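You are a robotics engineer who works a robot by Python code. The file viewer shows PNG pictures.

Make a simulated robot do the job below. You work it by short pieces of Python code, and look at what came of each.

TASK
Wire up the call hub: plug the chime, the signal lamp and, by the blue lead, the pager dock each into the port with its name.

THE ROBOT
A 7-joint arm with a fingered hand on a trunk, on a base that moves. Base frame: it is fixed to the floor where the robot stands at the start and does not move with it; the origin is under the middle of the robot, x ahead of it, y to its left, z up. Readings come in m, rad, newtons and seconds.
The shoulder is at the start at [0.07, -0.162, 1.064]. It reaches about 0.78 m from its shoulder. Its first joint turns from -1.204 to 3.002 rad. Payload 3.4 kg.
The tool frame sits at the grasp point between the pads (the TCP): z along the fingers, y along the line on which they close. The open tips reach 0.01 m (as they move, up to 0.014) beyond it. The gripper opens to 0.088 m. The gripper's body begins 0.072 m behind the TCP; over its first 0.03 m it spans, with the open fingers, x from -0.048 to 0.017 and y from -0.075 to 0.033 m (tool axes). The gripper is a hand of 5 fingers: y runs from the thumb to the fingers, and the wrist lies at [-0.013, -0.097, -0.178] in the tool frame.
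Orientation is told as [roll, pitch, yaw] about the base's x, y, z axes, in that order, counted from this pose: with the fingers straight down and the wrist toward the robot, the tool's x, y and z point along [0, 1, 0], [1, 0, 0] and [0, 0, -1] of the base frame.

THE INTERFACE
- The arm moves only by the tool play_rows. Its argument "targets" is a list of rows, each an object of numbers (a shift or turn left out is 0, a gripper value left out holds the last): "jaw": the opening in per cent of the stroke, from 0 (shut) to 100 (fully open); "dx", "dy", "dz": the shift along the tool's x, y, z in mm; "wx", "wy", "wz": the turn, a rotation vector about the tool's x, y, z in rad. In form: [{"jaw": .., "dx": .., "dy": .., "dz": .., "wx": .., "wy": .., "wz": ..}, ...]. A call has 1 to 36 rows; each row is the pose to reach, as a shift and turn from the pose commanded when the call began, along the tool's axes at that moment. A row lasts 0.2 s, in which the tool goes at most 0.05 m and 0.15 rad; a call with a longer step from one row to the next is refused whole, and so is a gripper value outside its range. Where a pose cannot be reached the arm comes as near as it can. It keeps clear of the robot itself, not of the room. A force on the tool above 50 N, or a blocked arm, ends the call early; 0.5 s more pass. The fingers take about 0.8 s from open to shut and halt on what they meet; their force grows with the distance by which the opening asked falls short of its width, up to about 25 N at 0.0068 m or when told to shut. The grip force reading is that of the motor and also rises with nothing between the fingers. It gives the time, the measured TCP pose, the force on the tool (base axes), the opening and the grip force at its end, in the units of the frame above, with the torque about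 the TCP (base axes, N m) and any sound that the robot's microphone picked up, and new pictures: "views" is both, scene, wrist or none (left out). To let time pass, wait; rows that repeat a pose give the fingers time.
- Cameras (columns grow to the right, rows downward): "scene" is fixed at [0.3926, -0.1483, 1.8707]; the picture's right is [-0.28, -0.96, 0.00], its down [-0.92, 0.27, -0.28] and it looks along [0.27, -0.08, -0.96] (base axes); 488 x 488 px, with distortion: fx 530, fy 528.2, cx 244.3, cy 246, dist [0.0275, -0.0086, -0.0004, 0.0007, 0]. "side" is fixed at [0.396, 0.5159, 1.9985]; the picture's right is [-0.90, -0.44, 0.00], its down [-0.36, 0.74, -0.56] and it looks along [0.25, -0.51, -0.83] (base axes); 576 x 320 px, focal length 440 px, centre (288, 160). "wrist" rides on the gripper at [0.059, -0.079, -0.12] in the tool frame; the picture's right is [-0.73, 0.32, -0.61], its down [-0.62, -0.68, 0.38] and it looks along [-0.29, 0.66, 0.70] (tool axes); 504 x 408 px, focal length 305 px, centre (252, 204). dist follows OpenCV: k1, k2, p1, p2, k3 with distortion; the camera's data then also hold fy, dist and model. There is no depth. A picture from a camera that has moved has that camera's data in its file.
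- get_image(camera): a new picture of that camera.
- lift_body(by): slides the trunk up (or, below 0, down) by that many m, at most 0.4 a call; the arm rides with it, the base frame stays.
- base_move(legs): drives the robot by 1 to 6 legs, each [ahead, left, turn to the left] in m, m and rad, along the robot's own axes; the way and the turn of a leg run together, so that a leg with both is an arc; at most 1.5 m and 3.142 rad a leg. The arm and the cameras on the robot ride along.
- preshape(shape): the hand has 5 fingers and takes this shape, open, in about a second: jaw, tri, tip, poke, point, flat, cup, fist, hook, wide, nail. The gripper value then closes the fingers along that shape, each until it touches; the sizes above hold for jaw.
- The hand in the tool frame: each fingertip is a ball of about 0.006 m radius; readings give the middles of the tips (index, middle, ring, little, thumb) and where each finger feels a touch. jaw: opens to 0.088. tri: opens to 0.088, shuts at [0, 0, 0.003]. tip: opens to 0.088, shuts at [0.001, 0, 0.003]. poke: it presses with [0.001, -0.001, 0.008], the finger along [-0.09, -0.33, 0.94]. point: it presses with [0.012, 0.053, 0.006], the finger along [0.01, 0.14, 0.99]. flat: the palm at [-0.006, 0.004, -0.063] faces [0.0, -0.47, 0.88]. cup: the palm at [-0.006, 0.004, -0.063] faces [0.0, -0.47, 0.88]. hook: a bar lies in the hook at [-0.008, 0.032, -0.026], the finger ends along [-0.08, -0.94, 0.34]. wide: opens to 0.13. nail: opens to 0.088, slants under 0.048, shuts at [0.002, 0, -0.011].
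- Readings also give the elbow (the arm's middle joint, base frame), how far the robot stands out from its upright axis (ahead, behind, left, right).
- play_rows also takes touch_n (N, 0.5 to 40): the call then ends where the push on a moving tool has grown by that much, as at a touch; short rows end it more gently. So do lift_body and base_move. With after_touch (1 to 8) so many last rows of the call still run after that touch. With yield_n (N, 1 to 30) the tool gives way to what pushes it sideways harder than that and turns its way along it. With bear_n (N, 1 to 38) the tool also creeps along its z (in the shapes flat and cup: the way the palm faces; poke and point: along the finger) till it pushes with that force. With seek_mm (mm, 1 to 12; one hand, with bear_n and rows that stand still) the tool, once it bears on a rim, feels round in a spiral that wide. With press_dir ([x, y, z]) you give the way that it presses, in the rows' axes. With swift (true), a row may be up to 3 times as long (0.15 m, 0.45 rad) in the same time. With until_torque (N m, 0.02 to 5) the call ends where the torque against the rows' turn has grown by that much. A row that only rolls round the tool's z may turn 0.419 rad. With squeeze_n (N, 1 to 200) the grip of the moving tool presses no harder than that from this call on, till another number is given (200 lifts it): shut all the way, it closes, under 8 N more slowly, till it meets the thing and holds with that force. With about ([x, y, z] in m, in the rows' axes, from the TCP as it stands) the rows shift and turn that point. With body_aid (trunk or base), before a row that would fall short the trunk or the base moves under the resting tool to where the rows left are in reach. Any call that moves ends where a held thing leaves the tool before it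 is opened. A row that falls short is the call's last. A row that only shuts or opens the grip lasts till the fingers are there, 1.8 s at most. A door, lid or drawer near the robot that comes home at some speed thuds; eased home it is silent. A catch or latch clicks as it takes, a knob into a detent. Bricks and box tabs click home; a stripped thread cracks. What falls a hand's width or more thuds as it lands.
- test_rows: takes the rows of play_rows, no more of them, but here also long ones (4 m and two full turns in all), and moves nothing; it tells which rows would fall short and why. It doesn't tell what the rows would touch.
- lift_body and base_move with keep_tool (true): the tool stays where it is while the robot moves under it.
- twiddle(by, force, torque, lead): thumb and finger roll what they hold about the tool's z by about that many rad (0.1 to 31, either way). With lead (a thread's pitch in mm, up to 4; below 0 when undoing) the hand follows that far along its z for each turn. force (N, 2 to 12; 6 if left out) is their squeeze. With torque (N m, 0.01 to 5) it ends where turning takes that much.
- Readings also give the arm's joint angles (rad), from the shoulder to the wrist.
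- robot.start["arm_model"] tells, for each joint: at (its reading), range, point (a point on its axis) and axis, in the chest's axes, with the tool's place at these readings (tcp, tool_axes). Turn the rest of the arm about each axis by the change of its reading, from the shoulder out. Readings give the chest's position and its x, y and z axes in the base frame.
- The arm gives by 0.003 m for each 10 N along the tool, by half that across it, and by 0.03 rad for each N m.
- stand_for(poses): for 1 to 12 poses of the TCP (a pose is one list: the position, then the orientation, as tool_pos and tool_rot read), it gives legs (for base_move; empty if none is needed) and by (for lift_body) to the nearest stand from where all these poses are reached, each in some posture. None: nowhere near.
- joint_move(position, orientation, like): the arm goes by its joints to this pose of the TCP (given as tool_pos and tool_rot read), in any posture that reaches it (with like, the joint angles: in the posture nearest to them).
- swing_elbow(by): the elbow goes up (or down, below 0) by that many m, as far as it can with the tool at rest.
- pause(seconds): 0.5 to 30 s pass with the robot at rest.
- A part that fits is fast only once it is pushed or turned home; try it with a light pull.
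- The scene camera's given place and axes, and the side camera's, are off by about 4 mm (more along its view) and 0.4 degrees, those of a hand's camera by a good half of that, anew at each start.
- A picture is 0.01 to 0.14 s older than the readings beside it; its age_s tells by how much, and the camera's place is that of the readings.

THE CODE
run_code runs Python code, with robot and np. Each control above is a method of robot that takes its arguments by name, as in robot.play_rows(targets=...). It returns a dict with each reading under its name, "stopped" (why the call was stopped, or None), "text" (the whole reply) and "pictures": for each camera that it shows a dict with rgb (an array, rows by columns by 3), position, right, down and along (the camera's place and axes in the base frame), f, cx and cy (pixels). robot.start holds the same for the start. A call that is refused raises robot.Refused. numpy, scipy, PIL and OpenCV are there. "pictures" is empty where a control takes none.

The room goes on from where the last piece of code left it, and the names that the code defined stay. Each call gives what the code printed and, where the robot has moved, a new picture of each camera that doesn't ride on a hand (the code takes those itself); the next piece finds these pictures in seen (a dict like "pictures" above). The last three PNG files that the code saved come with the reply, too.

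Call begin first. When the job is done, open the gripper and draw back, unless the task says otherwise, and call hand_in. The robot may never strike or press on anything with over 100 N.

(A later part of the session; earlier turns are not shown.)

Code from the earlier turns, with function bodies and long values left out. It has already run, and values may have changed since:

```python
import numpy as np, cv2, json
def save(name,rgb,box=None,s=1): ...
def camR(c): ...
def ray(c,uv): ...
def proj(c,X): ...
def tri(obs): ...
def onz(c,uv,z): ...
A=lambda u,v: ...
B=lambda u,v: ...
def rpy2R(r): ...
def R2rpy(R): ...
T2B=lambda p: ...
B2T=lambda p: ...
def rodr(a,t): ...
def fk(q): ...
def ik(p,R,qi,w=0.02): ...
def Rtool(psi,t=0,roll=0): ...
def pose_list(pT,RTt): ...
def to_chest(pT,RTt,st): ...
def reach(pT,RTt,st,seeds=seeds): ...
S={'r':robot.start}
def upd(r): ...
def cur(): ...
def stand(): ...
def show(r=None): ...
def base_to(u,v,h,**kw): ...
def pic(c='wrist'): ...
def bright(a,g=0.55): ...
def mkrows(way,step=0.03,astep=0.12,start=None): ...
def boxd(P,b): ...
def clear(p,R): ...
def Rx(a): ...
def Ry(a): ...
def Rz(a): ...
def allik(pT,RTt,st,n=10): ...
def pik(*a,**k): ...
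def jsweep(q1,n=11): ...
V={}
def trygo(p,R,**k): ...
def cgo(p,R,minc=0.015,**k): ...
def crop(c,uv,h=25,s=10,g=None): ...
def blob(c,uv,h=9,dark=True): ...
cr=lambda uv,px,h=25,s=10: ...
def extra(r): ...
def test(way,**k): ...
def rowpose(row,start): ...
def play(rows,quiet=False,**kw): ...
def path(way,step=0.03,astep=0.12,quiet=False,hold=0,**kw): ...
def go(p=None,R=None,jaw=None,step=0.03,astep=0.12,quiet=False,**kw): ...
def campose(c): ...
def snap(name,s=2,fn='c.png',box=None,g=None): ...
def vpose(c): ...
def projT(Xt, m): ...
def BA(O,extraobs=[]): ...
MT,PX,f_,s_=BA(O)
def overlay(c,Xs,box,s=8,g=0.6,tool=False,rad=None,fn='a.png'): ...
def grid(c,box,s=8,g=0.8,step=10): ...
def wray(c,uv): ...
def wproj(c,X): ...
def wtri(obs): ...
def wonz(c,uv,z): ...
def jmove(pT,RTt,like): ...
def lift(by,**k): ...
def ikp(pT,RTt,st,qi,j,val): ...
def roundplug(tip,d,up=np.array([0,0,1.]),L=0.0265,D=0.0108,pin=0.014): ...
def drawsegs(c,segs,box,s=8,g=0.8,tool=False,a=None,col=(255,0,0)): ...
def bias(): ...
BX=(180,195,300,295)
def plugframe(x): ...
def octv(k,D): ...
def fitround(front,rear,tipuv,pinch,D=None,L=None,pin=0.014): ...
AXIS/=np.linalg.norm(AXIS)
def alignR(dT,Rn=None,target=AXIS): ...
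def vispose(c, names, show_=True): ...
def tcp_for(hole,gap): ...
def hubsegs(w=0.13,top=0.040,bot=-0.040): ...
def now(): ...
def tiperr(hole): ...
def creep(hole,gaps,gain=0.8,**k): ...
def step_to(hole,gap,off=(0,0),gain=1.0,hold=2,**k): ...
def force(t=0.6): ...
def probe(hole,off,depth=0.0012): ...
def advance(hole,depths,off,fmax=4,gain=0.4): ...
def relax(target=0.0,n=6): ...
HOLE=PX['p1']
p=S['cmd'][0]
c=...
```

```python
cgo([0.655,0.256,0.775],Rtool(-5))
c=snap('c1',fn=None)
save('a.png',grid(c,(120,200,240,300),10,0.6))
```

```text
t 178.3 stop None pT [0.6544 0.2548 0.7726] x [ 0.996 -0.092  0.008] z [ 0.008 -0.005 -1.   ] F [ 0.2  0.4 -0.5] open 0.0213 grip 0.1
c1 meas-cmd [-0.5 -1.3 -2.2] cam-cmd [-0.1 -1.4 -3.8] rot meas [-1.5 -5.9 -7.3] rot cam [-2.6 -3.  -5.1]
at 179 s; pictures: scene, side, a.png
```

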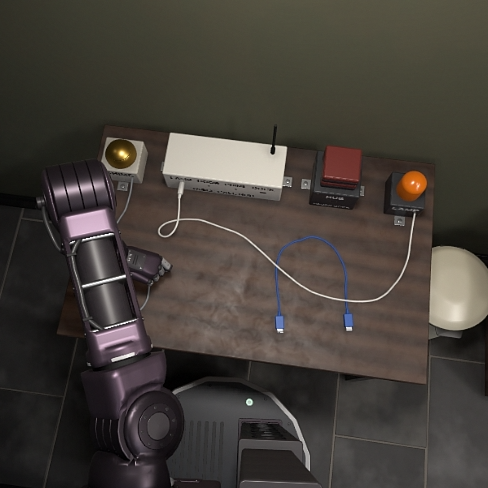

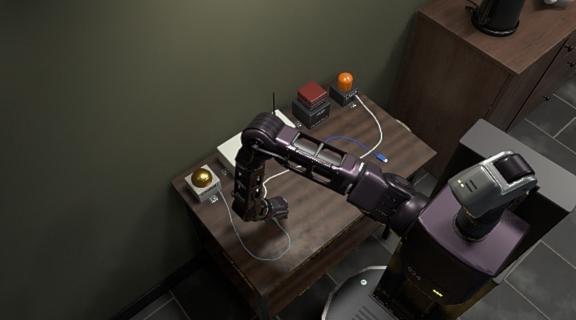

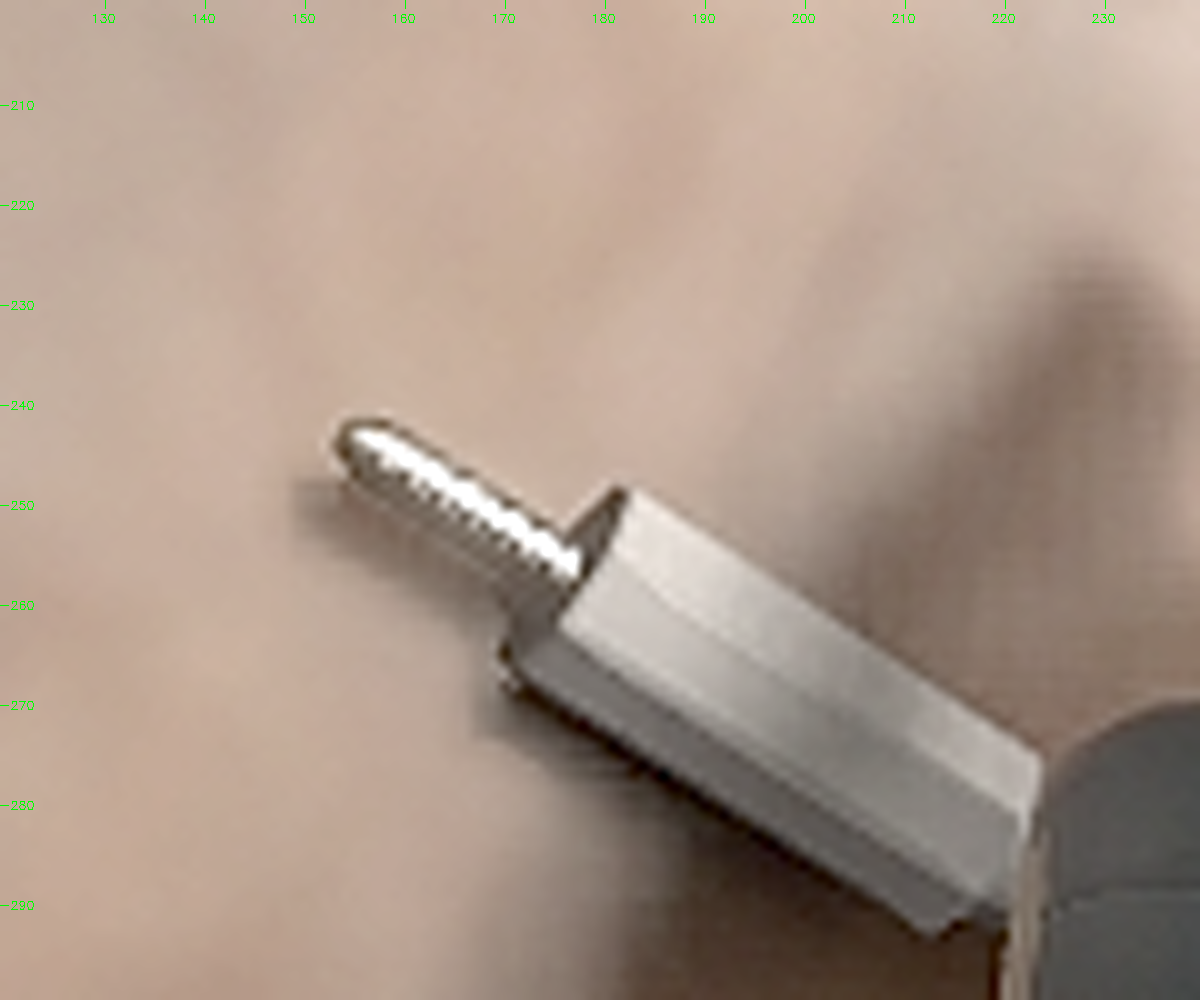

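```python
c=V['c1']; tip=wonz(c,(153.6,243.0),0.7457); rear=wonz(c,(218.2,284.2),0.7457); d=(tip-rear)/np.linalg.norm(tip-rear)
psi=np.degrees(np.arctan2(d[1],d[0])); print(tip,rear,np.linalg.norm(tip-rear),psi)
save('a.png',drawsegs(c,roundplug(tip,d,L=0.027,D=0.0106,pin=0.0136),(135,225,240,300),10))
def descend(g,Rg,z1=0.752,z2=0.742,zend=0.726):
    go([g[0],g[1],z1],Rg,step=0.015); b=bias(); print(b)
    go([g[0]-b[0],g[1]-b[1],z2],Rg,step=0.004); b2=bias(); print(b2,S['cmd'][0]+b2-g)
    b=(b+b2)/2
    return go([g[0]-b[0],g[1]-b[1],zend],Rg,step=0.002,touch_n=2.5)
Rg=Rtool(psi,0)
g=tip-d*0.0305-Rg@np.array([0.002,0,0])
descend(g,Rg)
c=snap('c2',fn='b.png',box=(150,170,350,340),s=5,g=0.7); print(extra(c['r']),vpose(c)[0]-g)
```

```text
[0.6923 0.2574 0.7457] [0.6505 0.2591 0.7457] 0.041859251257925945 -2.3135580596292535
t 179.6 stop None pT [0.6599 0.2582 0.7492] x [ 0.999 -0.04   0.002] z [ 0.002 -0.006 -1.   ] F [ 0.  -0.1  1.3] open 0.0213 grip 0.1
[ 0.0004 -0.0008 -0.0028]
t 180.4 stop None pT [0.6592 0.259  0.7387] x [ 0.999 -0.04   0.004] z [ 0.004 -0.006 -1.   ] F [-1.2  0.2 -0.2] open 0.0213 grip 0.1
[ 0.0003 -0.0005 -0.0031] [-0.0001  0.0003 -0.0068]
t 181.3 stop None pT [0.6614 0.2603 0.7385] x [ 0.999 -0.039  0.011] z [ 0.011 -0.002 -1.   ] F [-0.  -0.2  0.4] open 0.0213 grip 0.1
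  >> ['out of reach, approached as far as the arm can: row 2 (row 2: joint 1 at its end (1 is at the shoulder); short by 0.003 m and 0.0 rad)']
c2 meas-cmd [ 0.  -0.1  0. ] cam-cmd [ 0.7 -2.2  0.5] rot meas [0. 0. 0.] rot cam [-0.8  1.6 -0.1]
['mean force: [-0.34, -0.07, 0.59]'] [ 0.002   0.0005 -0.007 ]
at 182 s; pictures: scene, side, a.png, b.png
```

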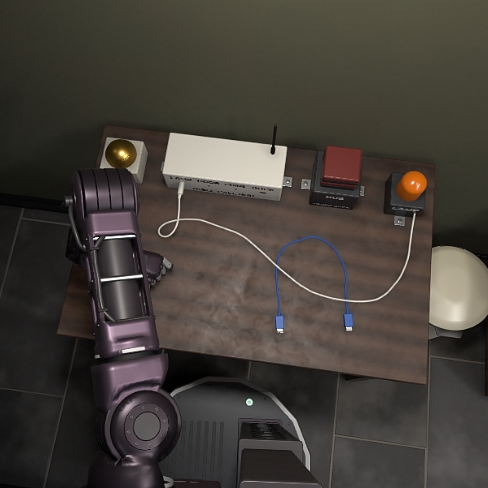

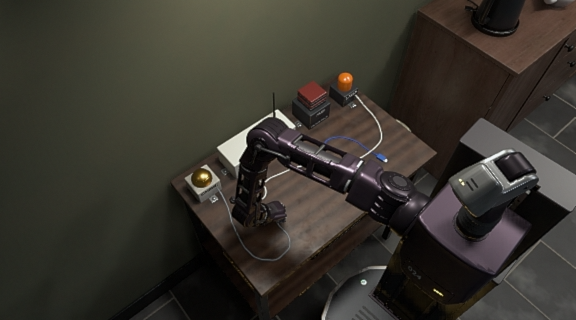

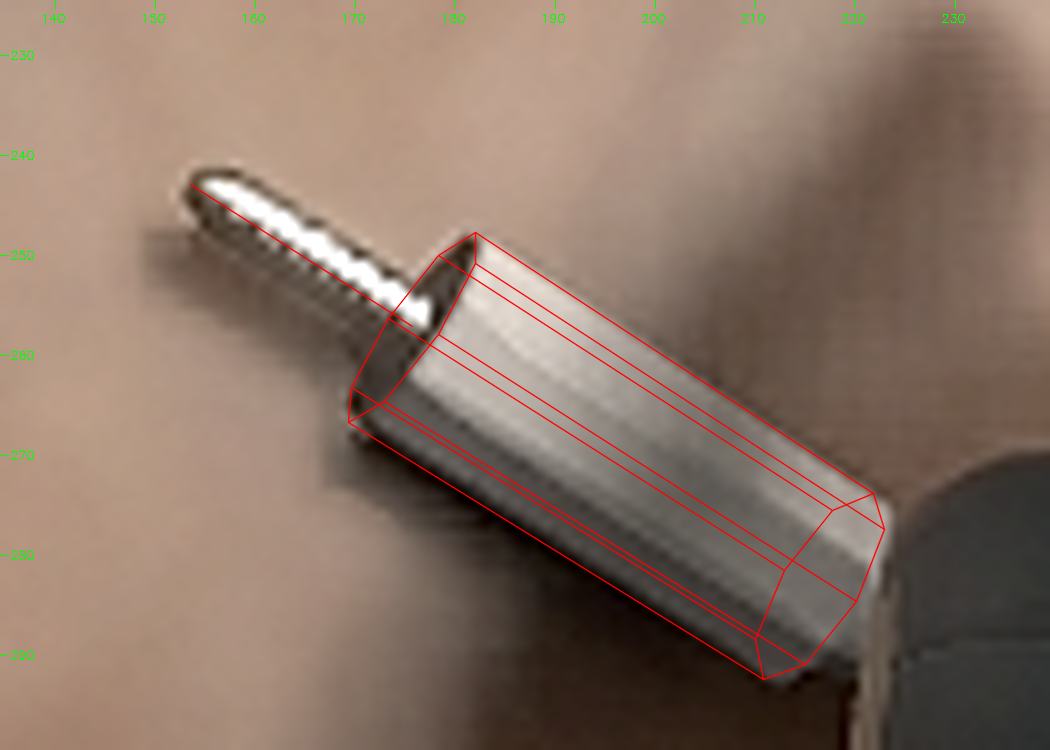

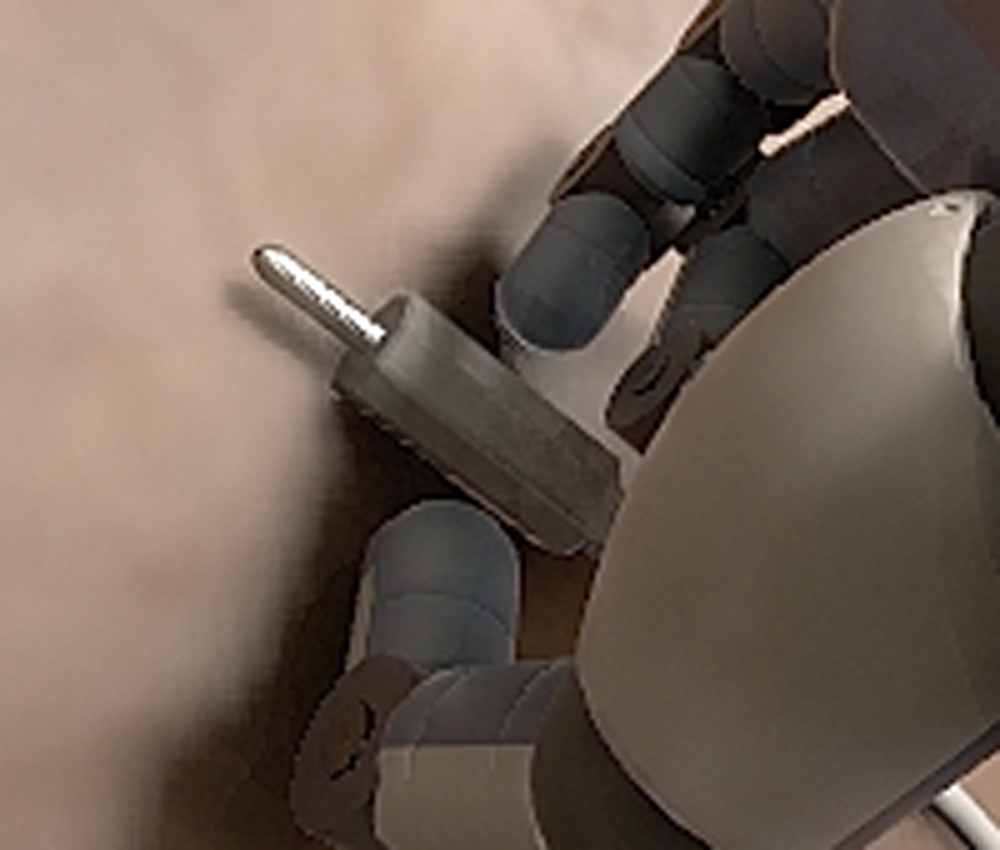

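```python
print(S['r']['joint angles'],stand())
go([g[0],g[1],0.765],Rg,step=0.01)
lift(-0.06,keep_tool=True); print(S['r']['joint angles'],stand())
r=upd(robot.swing_elbow(by=0.02)); print(r['joint angles'],extra(r)); show()
```

```text
[-1.141, 1.794, -0.04, 1.688, -1.33, 1.005, 0.194] (np.float64(0.21285934833186443), np.float64(0.07312556206781602), np.float64(95.20513283232674), np.float64(1.1582))
t 182.9 stop None pT [0.6601 0.2569 0.7643] x [ 0.999 -0.049 -0.   ] z [-0.    -0.003 -1.   ] F [-0.8  0.4  0.8] open 0.0213 grip 0.1
t 184.5 stop None pT [0.6597 0.2569 0.7655] x [ 0.999 -0.049 -0.   ] z [-0.    -0.004 -1.   ] F [-0.1 -0.2 -0.1] open 0.0213 grip 0.0
[]
[-0.572, 1.997, -0.621, 1.88, -1.161, 0.958, 0.113] (np.float64(0.21313855914821175), np.float64(0.0742310218454808), np.float64(95.20513283232674), np.float64(1.1087))
[-0.668, 2.065, -0.606, 1.883, -1.073, 0.876, 0.063] []
t 185.1 stop None pT [0.6602 0.259  0.7653] x [ 0.999 -0.049  0.001] z [ 0.001 -0.004 -1.   ] F [ 0.5  0.3 -0.1] open 0.0213 grip 0.1
at 185 s; pictures: scene, side
```

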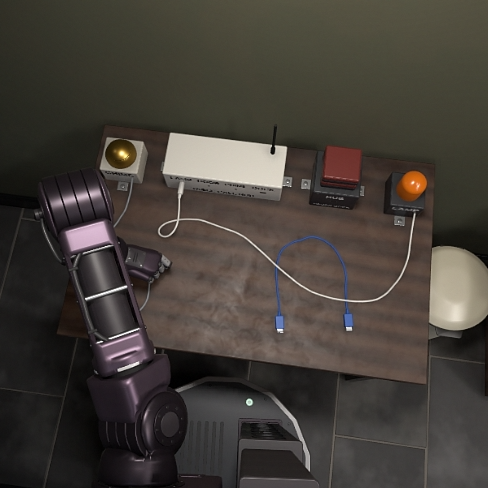

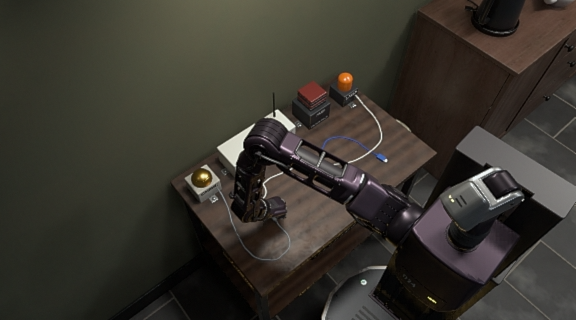

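```python
S['cmd']=cur()
r=descend(g,Rg)
print(r['joint angles'])
c=snap('c2',fn='a.png',box=(150,170,350,340),s=5,g=0.7); print(extra(c['r']),vpose(c)[0]-g)
if r['stopped'] and abs(vpose(c)[0]-g)[:2].max()<0.002:
    r=play([dict()]*5,bear_n=3)
    r=play([dict(jaw=0)]*5,bear_n=3,squeeze_n=5); print(r['fingertips'])
    c=snap('c3',fn=None); a=grid(c,BX,5,0.6)
    go(S['cmd'][0]+[0,0,0.024],step=0.008)
    c=snap('c4',fn=None); print(extra(c['r']),c['r']['fingertips'])
    save('b.png',np.hstack([a,grid(c,BX,5,0.6)]))
```

```text
t 185.7 stop None pT [0.6589 0.2576 0.7529] x [ 0.999 -0.04   0.   ] z [ 0.     0.003 -1.   ] F [ 0.3  1.  -0.1] open 0.0213 grip 0.0
[ 0.0003 -0.001   0.0005]
t 186.7 stop None pT [0.6588 0.2585 0.7424] x [ 0.999 -0.04   0.   ] z [ 0.     0.003 -1.   ] F [-0.2 -0.8  0.4] open 0.0213 grip 0.1
[ 0.0005 -0.0014  0.0003] [ 0.0001 -0.0004 -0.0034]
t 188.4 stop stopped in row 6: the force on the tool changed by as much as was asked; the commanded pose now lies on the row's line, as far along as the tool got pT [0.6602 0.2594 0.7341] x [ 0.999 -0.039 -0.   ] z [ 0.     0.003 -1.   ] F [0.6 1.2 0.2] open 0.021 grip 0.1
  >> ['touch: [[0.0051, 0.0146, -0.0046], -, -, -, -]', "stopped in row 6: the force on the tool changed by as much as was asked; the commanded pose now lies on the row's line, as far along as the tool got"]
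[-0.794, 1.983, -0.475, 1.822, -1.148, 0.88, 0.108]
c2 meas-cmd [-0.1 -0.   0. ] cam-cmd [ 0.8 -1.   2.1] rot meas [0. 0. 0.] rot cam [ 2.7  1.8 -1.4]
['mean force: [-0.01, 0.15, 1.37]', 'touch: [[0.0049, 0.0134, -0.0038], -, -, -, -]'] [ 0.0008  0.0001 -0.0106]
t 190.1 stop None pT [0.6604 0.2593 0.7337] x [ 0.999 -0.04   0.   ] z [ 0.     0.003 -1.   ] F [ 0.8 -0.6  2.8] open 0.0212 grip 0.1
  >> ['mean force: [-0.06, -0.32, 1.69]', 'touch: [[0.0046, 0.0137, -0.0054], -, -, -, -]']
t 191.9 stop None pT [0.6601 0.259  0.735 ] x [ 0.999 -0.039  0.001] z [ 0.001  0.003 -1.   ] F [ 0.4 -0.2  4.2] open 0.0081 grip 5.4
  >> ['mean force: [-0.09, -0.42, 1.96]', 'touch: [[0.0027, 0.0065, -0.008], -, -, -, [0.002, -0.0074, -0.0113]]']
[[0.0033, 0.0073, -0.011], [-0.0066, -0.0033, -0.0473], [-0.0216, -0.006, -0.0513], [-0.0299, -0.0065, -0.0569], [0.0024, -0.0116, -0.0118]]
c3 meas-cmd [-0.1 -0.1 -0.1] cam-cmd [ 0.1 -0.2  0.5] rot meas [0. 0. 0.] rot cam [ 1.5  2.4 -1.5]
t 193.4 stop None pT [0.6613 0.26   0.7566] x [ 0.999 -0.039 -0.003] z [-0.003  0.007 -1.   ] F [ 0.4 -0.7 -0.1] open 0.0071 grip 5.2
  >> ['touch: [[0.003, 0.0045, -0.0113], -, -, -, [0.0025, -0.0083, -0.0109]]']
c4 meas-cmd [ 1.2  1.  -2.6] cam-cmd [ 1.6 -0.9 -2.2] rot meas [ 2.2  3.9 -1. ] rot cam [ 1.7  1.8 -1. ]
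['mean force: [0.03, 0.18, -0.12]', 'touch: [[0.0032, 0.0036, -0.0108], -, -, -, [0.0014, -0.0074, -0.0113]]'] [[0.0033, 0.0073, -0.011], [-0.0063, -0.0025, -0.0477], [-0.0216, -0.006, -0.0513], [-0.0299, -0.0065, -0.0569], [0.0024, -0.0116, -0.0118]]
at 194 s; pictures: scene, side, a.png, b.png
```

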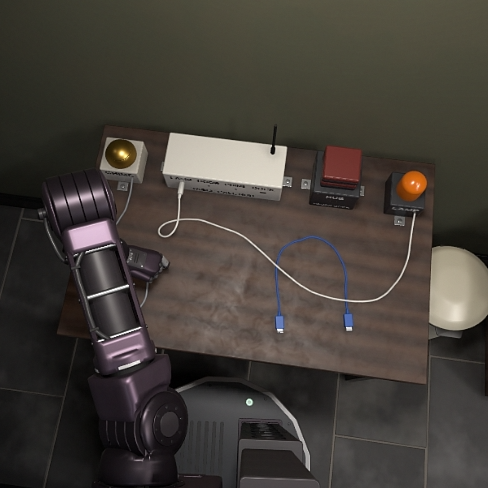

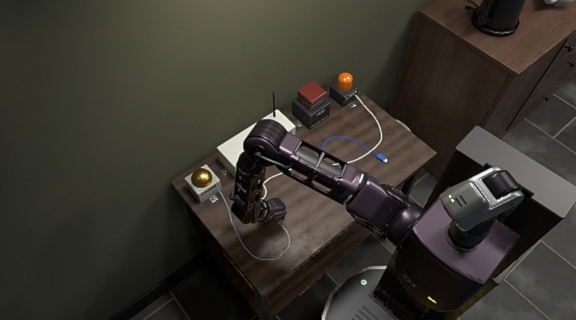

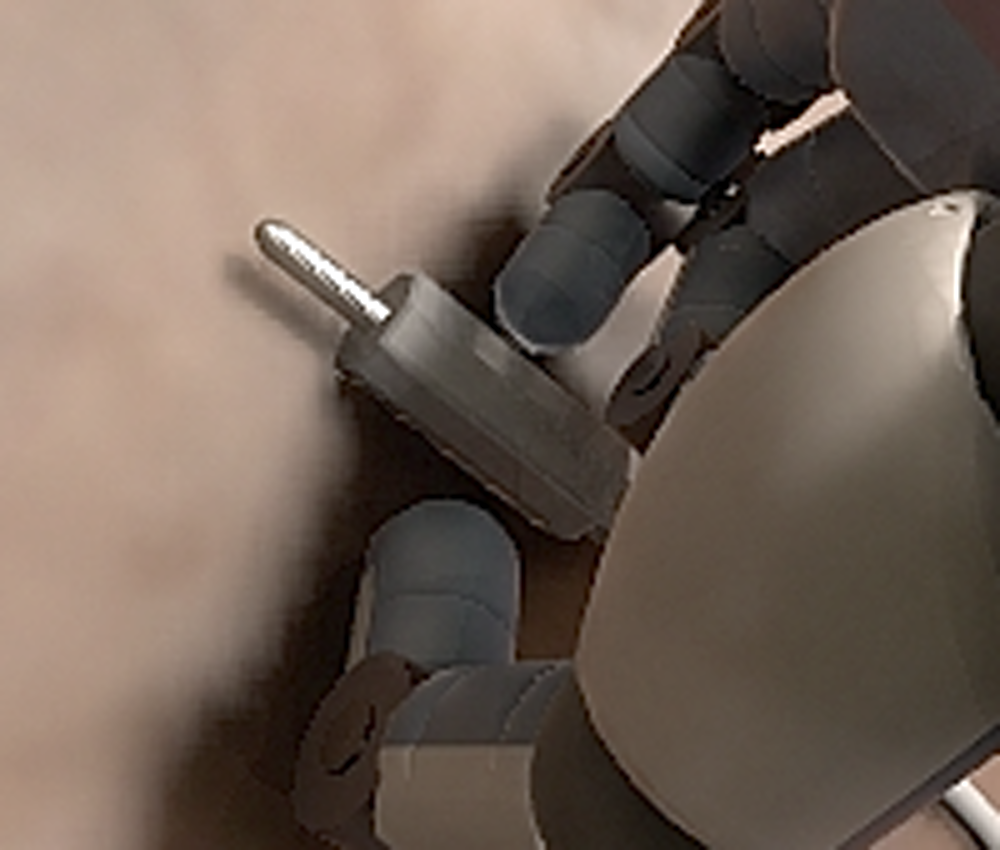

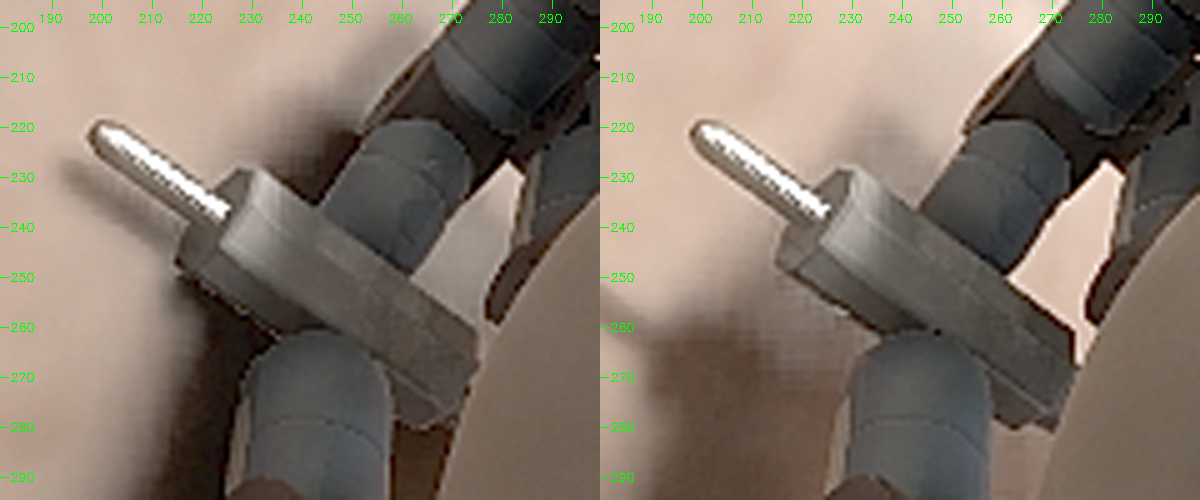

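```python
play([dict(jaw=0)]*2,squeeze_n=7)
Ri=Rtool(-2.5,-1.5); tipT=np.array([0.032,-0.003,-0.009])
way=[([0.665,0.25,0.785],None),([0.69,0.11,0.785],Ri),(tcp_for(PX['p3'],0.065),Ri)]
print(test(way))
path(way,step=0.012)
c=snap('j0',fn='c.png'); pv,Rv=vispose(c,['p3','p4']); VC=pv-vpose(c)[0]; print('tip-hole',(pv+Rv@tipT-PX['p3'])*1000,c['r']['joint angles'],extra(c['r']))
save('a.png',grid(c,(190,210,290,290),12,0.5))
```

```text
t 194.9 stop None pT [0.6613 0.2598 0.7563] x [ 0.999 -0.04  -0.003] z [-0.003  0.005 -1.   ] F [ 0.3 -0.2 -0.9] open 0.0071 grip 7.4
  >> ['mean force: [-0.17, -0.12, 0.08]', 'touch: [[0.0036, 0.0039, -0.0107], -, -, -, [0.0018, -0.0079, -0.012]]']
every row is in reach
fingertips at the last pose, as now bent (base frame): [[0.732, -0.22, 0.781], [0.728, -0.207, 0.82], [0.717, -0.198, 0.825], [0.708, -0.194, 0.829], [0.739, -0.201, 0.782]]
t 199.5 stop None pT [0.7558 0.0997 0.7695] x [ 0.999 -0.041 -0.034] z [-0.034  0.001 -0.999] F [ 0.4 -0.1 -1.1] open 0.0071 grip 7.0
  >> ['touch: [[0.0033, 0.0032, -0.0106], -, -, -, [0.0018, -0.0077, -0.0105]]']
j0 meas-cmd [ 0.9 -0.4 -2.5] cam-cmd [ 0.9 -0.6 -1.7] rot meas [0.2 5.8 3.1] rot cam [-1.3  6.3  4.7]
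[('p3', array([-1. , -2.6])), ('p4', array([-0.4, -1.9]))] corr [ 0.7 -0.2  0.5  0.1 -0.1 -0.4] cost 1.1
tip-hole [-63.339   -0.0207  -1.8141] [-0.291, 1.965, -1.401, 1.712, -0.944, 0.625, -0.51] ['mean force: [0.1, 0.27, -0.06]', 'touch: [[0.0026, 0.0036, -0.0116], -, -, -, [0.002, -0.0077, -0.0107]]']
at 200 s; pictures: scene, side, c.png, a.png
```

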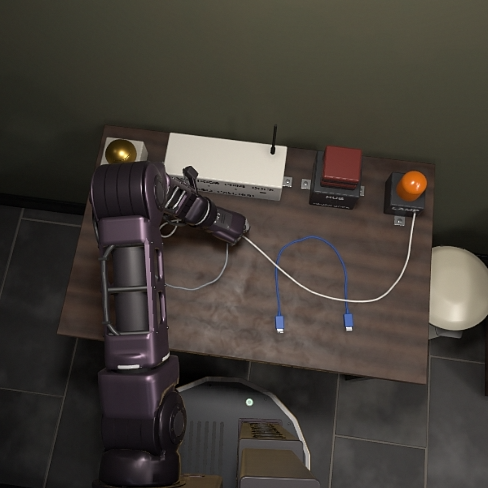

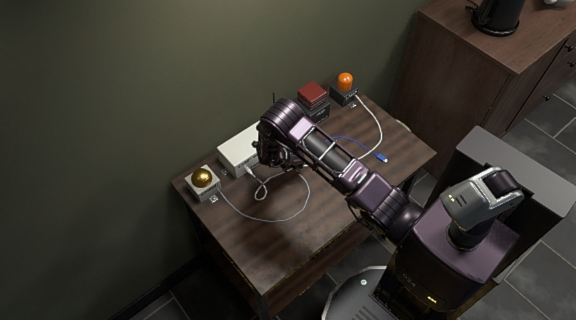

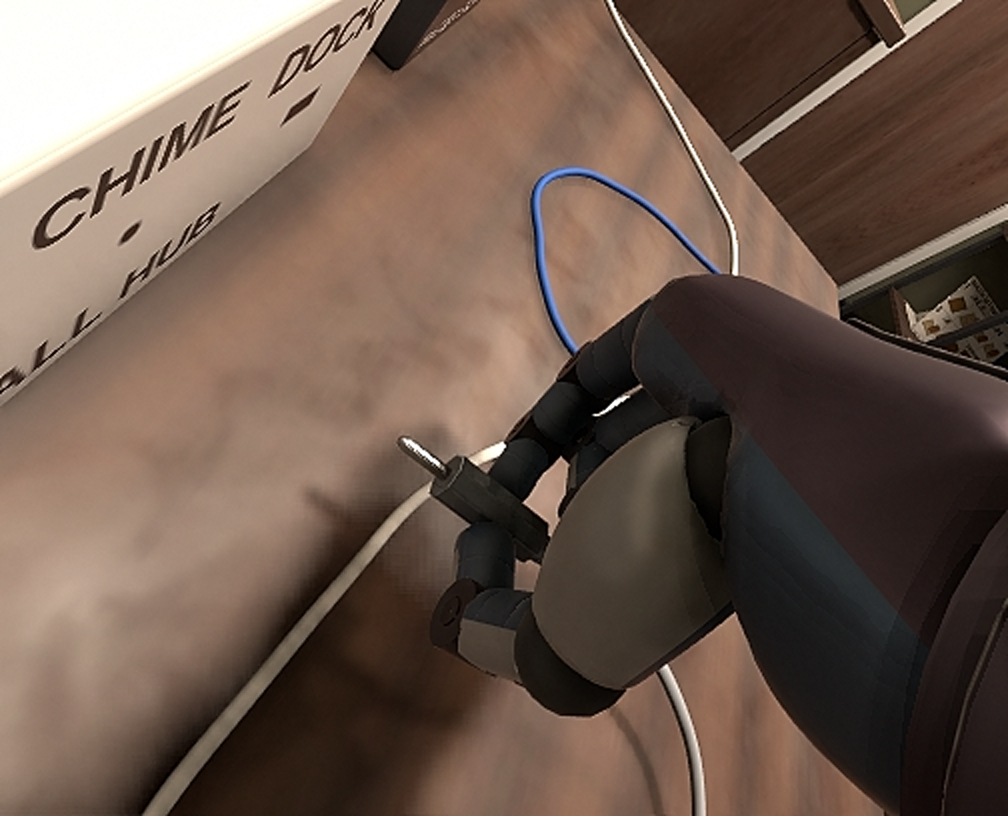

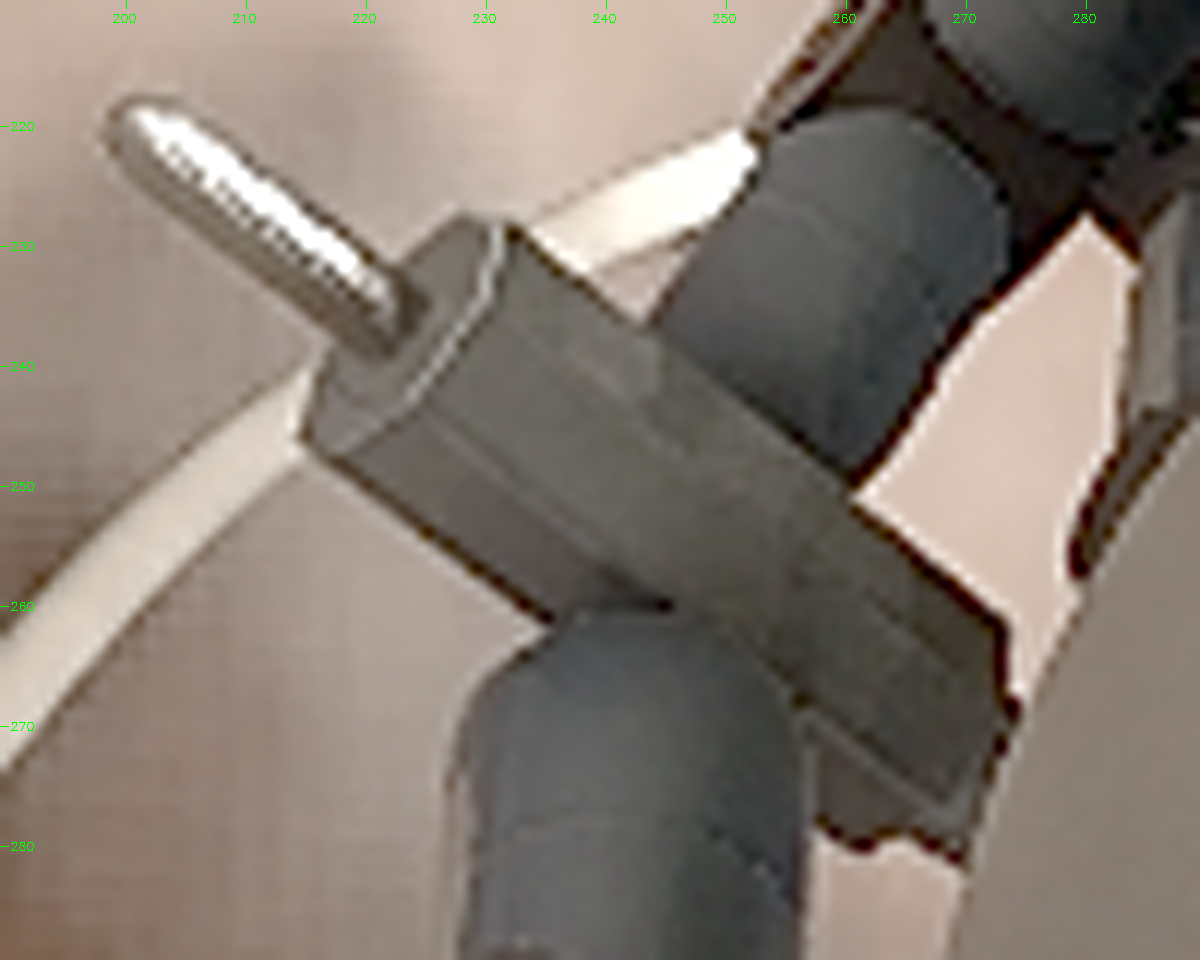

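```python
go(tcp_for(PX['p3'],0.0145)+np.array([-0.001,0,0.001]),Ri,step=0.008)
c=snap('j1',fn=None); print(tiperr(PX['p3'])*1000,extra(c['r']))
save('a.png',grid(c,(190,210,290,290),12,0.5))
```

```text
t 202.1 stop None pT [0.8024 0.1018 0.7703] x [ 0.999 -0.041 -0.032] z [-0.032  0.001 -0.999] F [-0.5 -0.3 -0.5] open 0.0068 grip 6.8
  >> ['touch: [[0.003, 0.0044, -0.011], -, -, -, [0.0021, -0.0065, -0.0128]]']
j1 meas-cmd [-1.6  1.4 -2.7] cam-cmd [ 1.  -0.2 -2.5] rot meas [0.2 5.8 3.1] rot cam [-1.8  6.5  2.6]
[-15.0409   0.465   -1.2952] ['mean force: [0.23, 0.0, -0.37]', 'touch: [[0.0034, 0.0042, -0.0118], -, -, -, [0.0024, -0.0072, -0.012]]']
at 203 s; pictures: scene, side, a.png
```

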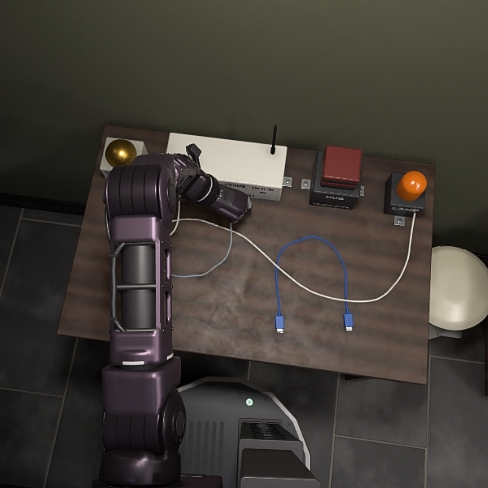

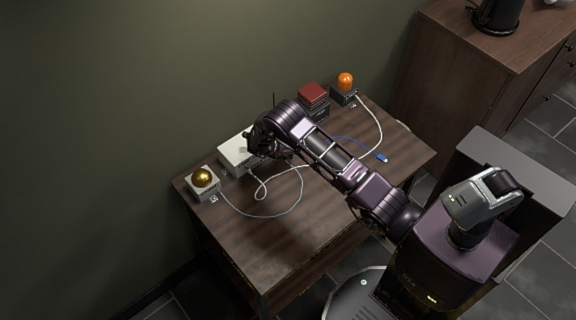

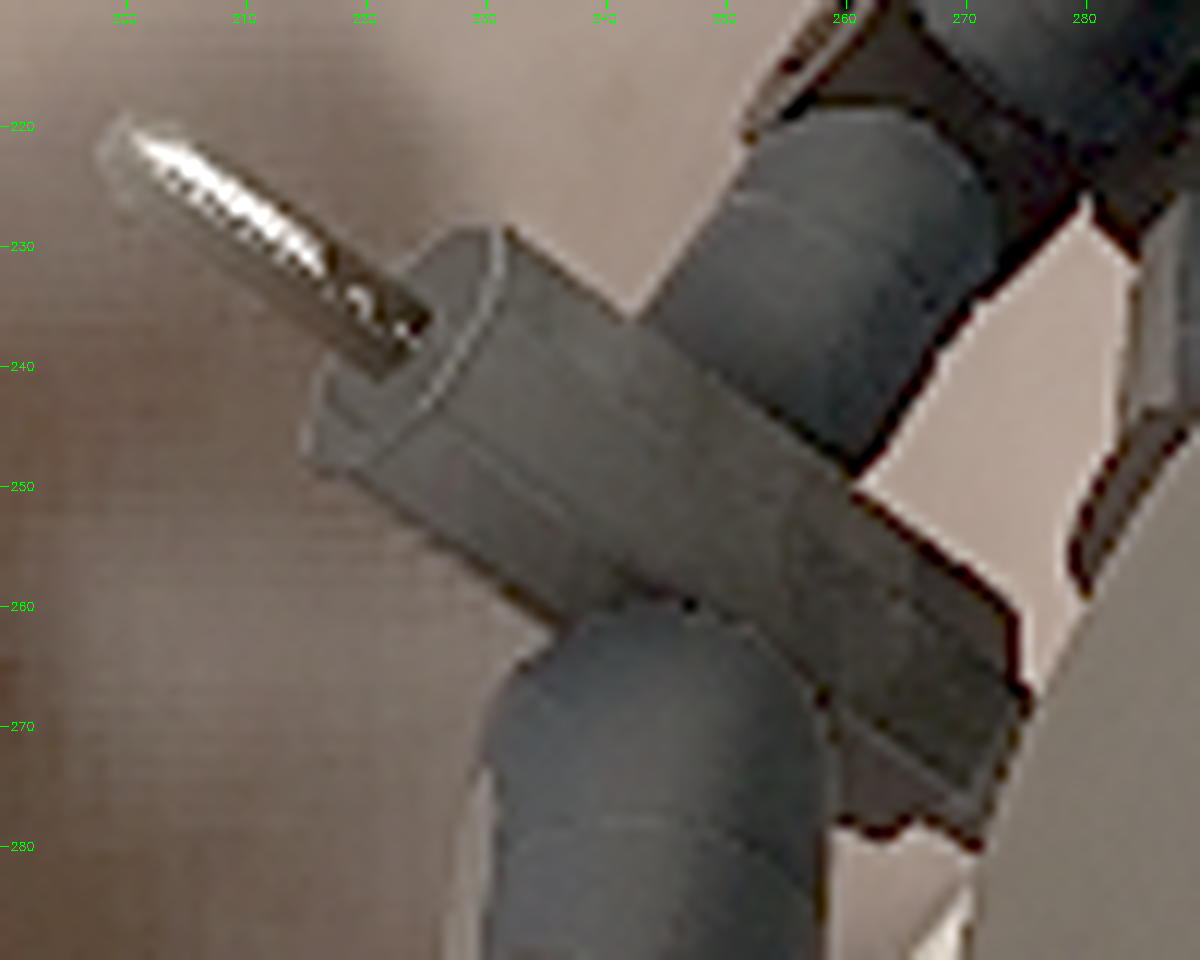

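```python
front={0:(227.5,228.5),1:(231.3,228.6),2:(230.6,235.0),3:(225.0,243.4),4:(218.8,248.7),5:(215.0,247.6),6:(216.0,241.3)}
rear={1:(274.0,260.3),2:(274.0,267.0),3:(269.3,275.6),4:(263.0,279.5)}
tipT,Rp,x=fitround(front,rear,(198.5,221.0),np.array([0.0027,-0.0015,-0.0112]))
print(vpose(V['j1'])[1]@Rp[:,0])
HOLE=PX['p3']; off=(0.0018,0.0018)
for gp in (0.009,0.005,0.002):
    step_to(HOLE,gp,off,gain=0.8); print((tiperr(HOLE)*1000).round(1))
step_to(HOLE,0.001,off,gain=0.6)
advance(HOLE,[0.001,0.003],off,fmax=1.8)
c=snap('j2',fn='a.png',box=(170,190,310,300),s=8,g=0.6)
```

```text
cost 8.846272443390584 front [ 0.0185 -0.0038 -0.011 ] ypr [ -4.4   2.6 -24.7] sd [0.7 0.9 1. ] dims [0.0104 0.0271 0.0138] tip [ 0.0322 -0.0048 -0.0116]
[0.9993 0.0356 0.0124]
[-7.7  1.4  2.4]
[-5.9  1.7  2.4]
[-2.   1.8  1. ]
depth 0.001 err [0.1 1.4 1.3] F [ 0.15  0.03 -0.11] 0.0064 7.2 []
depth 0.003 err [3.8 1.7 1.5] F [-1.74  0.35 -0.38] 0.0071 6.7 []
j2 meas-cmd [ 0.2  0.5 -2.8] cam-cmd [ 1.6 -0.8 -2.7] rot meas [0.2 5.8 3.1] rot cam [-1.   6.3  4.8]
at 210 s; pictures: scene, side, a.png
```

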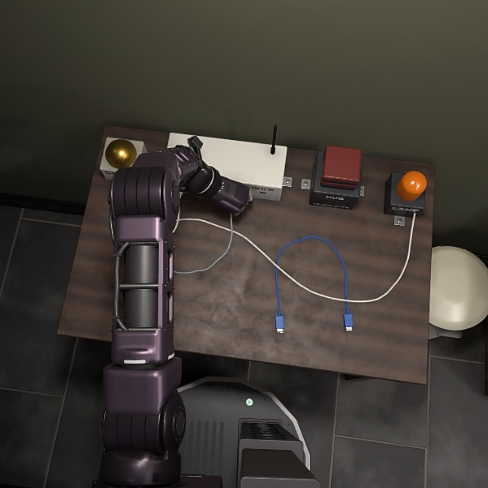

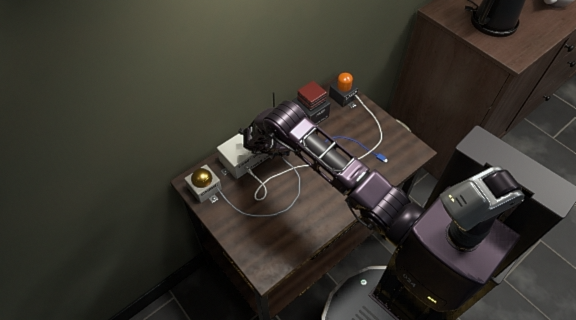

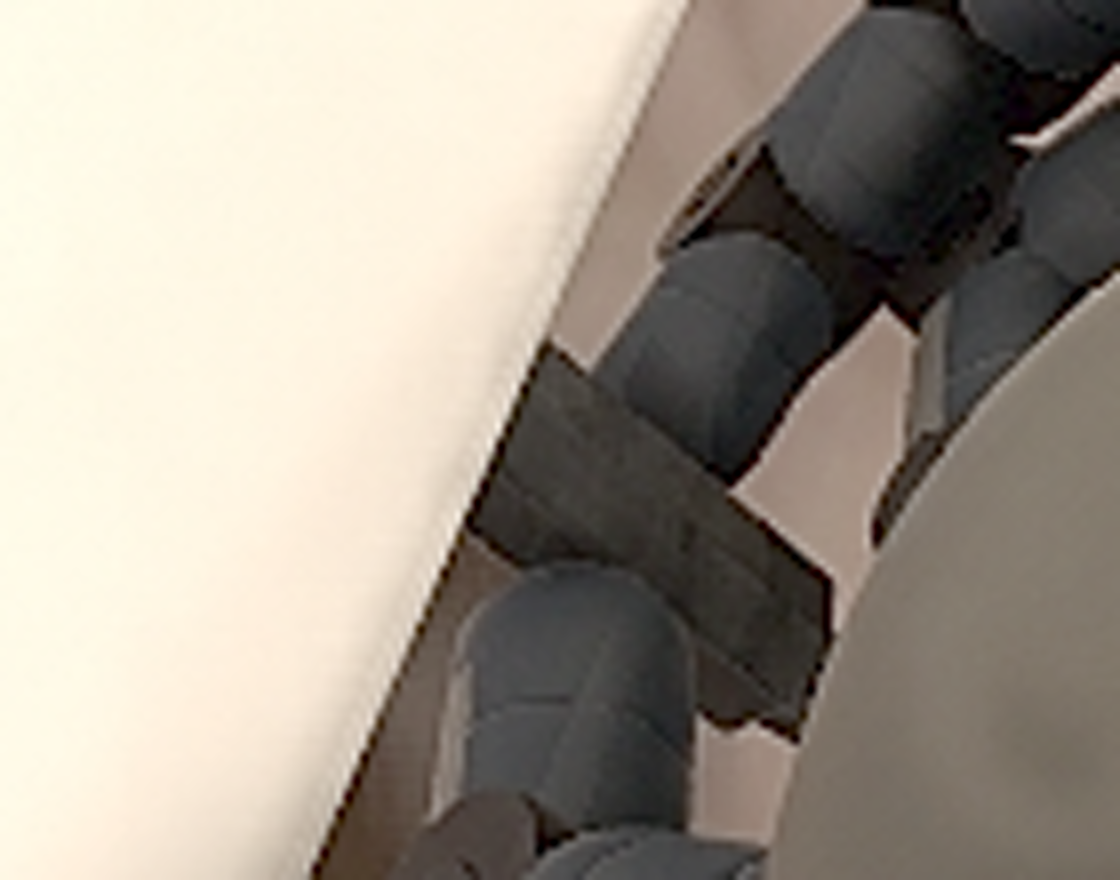

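```python
advance(HOLE,[0.006,0.008],off,fmax=5.5)
if tiperr(HOLE)[0]>0.0065:
    play([dict(jaw=0)]*2,squeeze_n=17)
    advance(HOLE,[0.010,0.012,0.0135,0.015,0.016,0.017],off,fmax=14)
c=snap('j3',fn='a.png',box=(170,190,310,300),s=8,g=0.6)
```

```text
depth 0.006 err [4.6 1.3 2.3] F [-3.58  0.14 -0.21] 0.0071 7.2 []
depth 0.008 err [9.  1.2 1.9] F [-3.34 -0.24 -0.26] 0.0071 6.6 []
t 214.2 stop None pT [0.827  0.0998 0.7714] x [ 0.999 -0.041 -0.032] z [-0.032  0.001 -0.999] F [-2.4 -1.  -0.2] open 0.005 grip 16.6
  >> ['mean force: [-2.74, 0.63, 0.03]', 'touch: [[0.0023, 0.0044, -0.0111], -, -, -, [0.0007, -0.007, -0.0124]]']
depth 0.01 err [9.4 1.4 1.9] F [-3.39 -0.82 -0.46] 0.0047 16.9 []
depth 0.012 err [9.6 1.8 1.4] F [-6.16 -1.17  0.26] 0.0046 17.0 []
depth 0.0135 err [12.7  1.2  2.6] F [-11.12  -1.51   0.33] 0.0052 16.8 []
depth 0.015 err [14.9  1.6  1.7] F [-8.21 -1.55  0.09] 0.0053 17.2 ['heard: snap']
depth 0.016 err [15.5  1.7  1.9] F [-9.51 -1.4   0.12] 0.0051 17.2 []
depth 0.017 err [17.3  1.8  1.4] F [-13.76  -1.24   1.98] 0.0051 17.2 []
j3 meas-cmd [-3.3 -0.8 -2.3] cam-cmd [-3.  -1.2 -2.6] rot meas [-2.8  4.9 -0.9] rot cam [-3.6  7.2  0.9]
at 223 s; pictures: scene, side, a.png
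```

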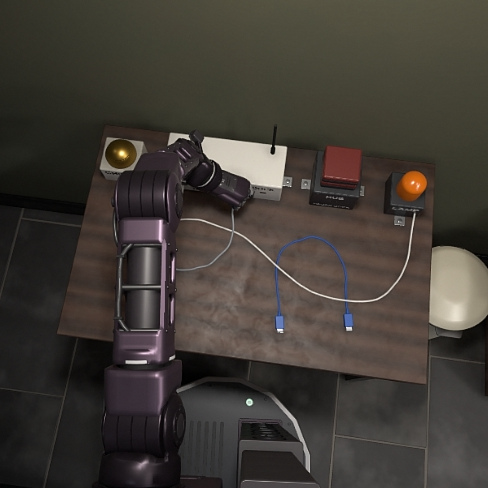

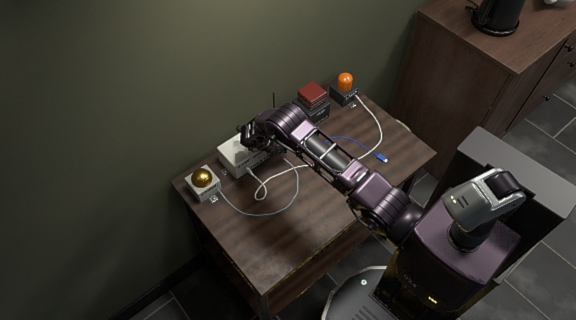

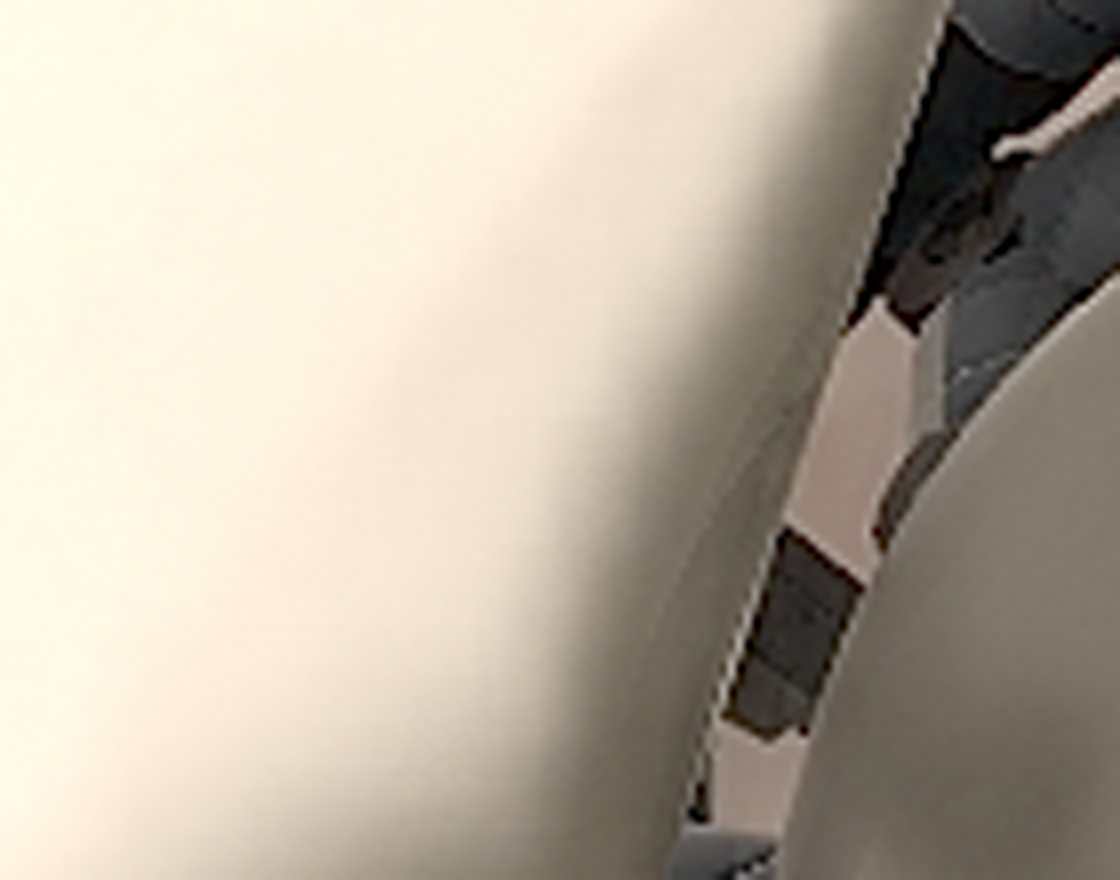

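```python
def relax(target=0.0,n=6):
    for i in range(n):
        F=force(); fa=F@AXIS
        print('  F',F.round(2),(tiperr(HOLE)*1000).round(1))
        if abs(fa-target)<0.9: break
        rows=mkrows([(S['cmd'][0]+AXIS*np.clip((fa-target)/3000,-0.002,0.002),None)],start=S['cmd'])*3
        upd(robot.play_rows(targets=rows)); S['cmd']=rowpose(rows[-1],S['cmd'])
relax(2.0); relax(0.0,3)
play([dict(jaw=24)]*3)
p=S['cmd'][0]
path([(p+[-0.004,0,0.022],None),(p+[-0.04,0,0.04],None)],step=0.006)
go([0.77,0.08,0.83],Rtool(0,20))
c=snap('k2',fn='c.png'); print(c['r']['joint angles'])
save('a.png',drawsegs(c,roundplug(PX['p3']+AXIS*0.014,AXIS,L=0.027,D=0.0106),(45,235,155,310),10,1.0))
```

```text
F [-13.97  -1.24   1.61] [17.1  1.8  1.3]
  F [-10.48  -1.54   0.48] [15.2  1.7  1.7]
  F [-6.64 -1.43  1.82] [15.   1.7  1.1]
  F [-4.52 -1.03  1.46] [14.6  1.7  1.1]
  F [-0.07 -2.56  1.65] [13.7  2.2  1.1]
  F [ 1.74 -1.77  1.1 ] [13.3  2.2  1.1]
  F [ 2.31 -1.86  1.85] [13.5  2.2  1.1]
  F [ 1.21 -2.29  1.77] [13.7  2.3  1. ]
  F [ 0.72 -1.85  0.54] [13.8  2.2  1.4]
t 235.4 stop None pT [0.8319 0.1013 0.7711] x [ 0.999 -0.04  -0.03 ] z [-0.03  -0.001 -1.   ] F [-1.2 -0.1 -0.6] open 0.0221 grip 0.1
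  >> ['mean force: [0.02, -0.49, 0.3]']
t 238.0 stop None pT [0.7916 0.1012 0.8104] x [ 0.999 -0.04  -0.03 ] z [-0.03   0.001 -1.   ] F [ 0.2  0.1 -0.2] open 0.0221 grip 0.1
t 239.4 stop None pT [0.7695 0.0821 0.8291] x [ 0.941 -0.002  0.339] z [ 0.339  0.003 -0.941] F [-0.6 -0.3  0.4] open 0.0221 grip 0.1
k2 meas-cmd [-0.6  1.9 -0.9] cam-cmd [ 1.5  1.  -2.1] rot meas [ 2.   4.1 -0.6] rot cam [ 2.5  3.8 -0.2]
[-1.141, 2.265, -1.201, 2.03, -1.127, -0.112, 0.105]
at 240 s; pictures: scene, side, c.png, a.png
```

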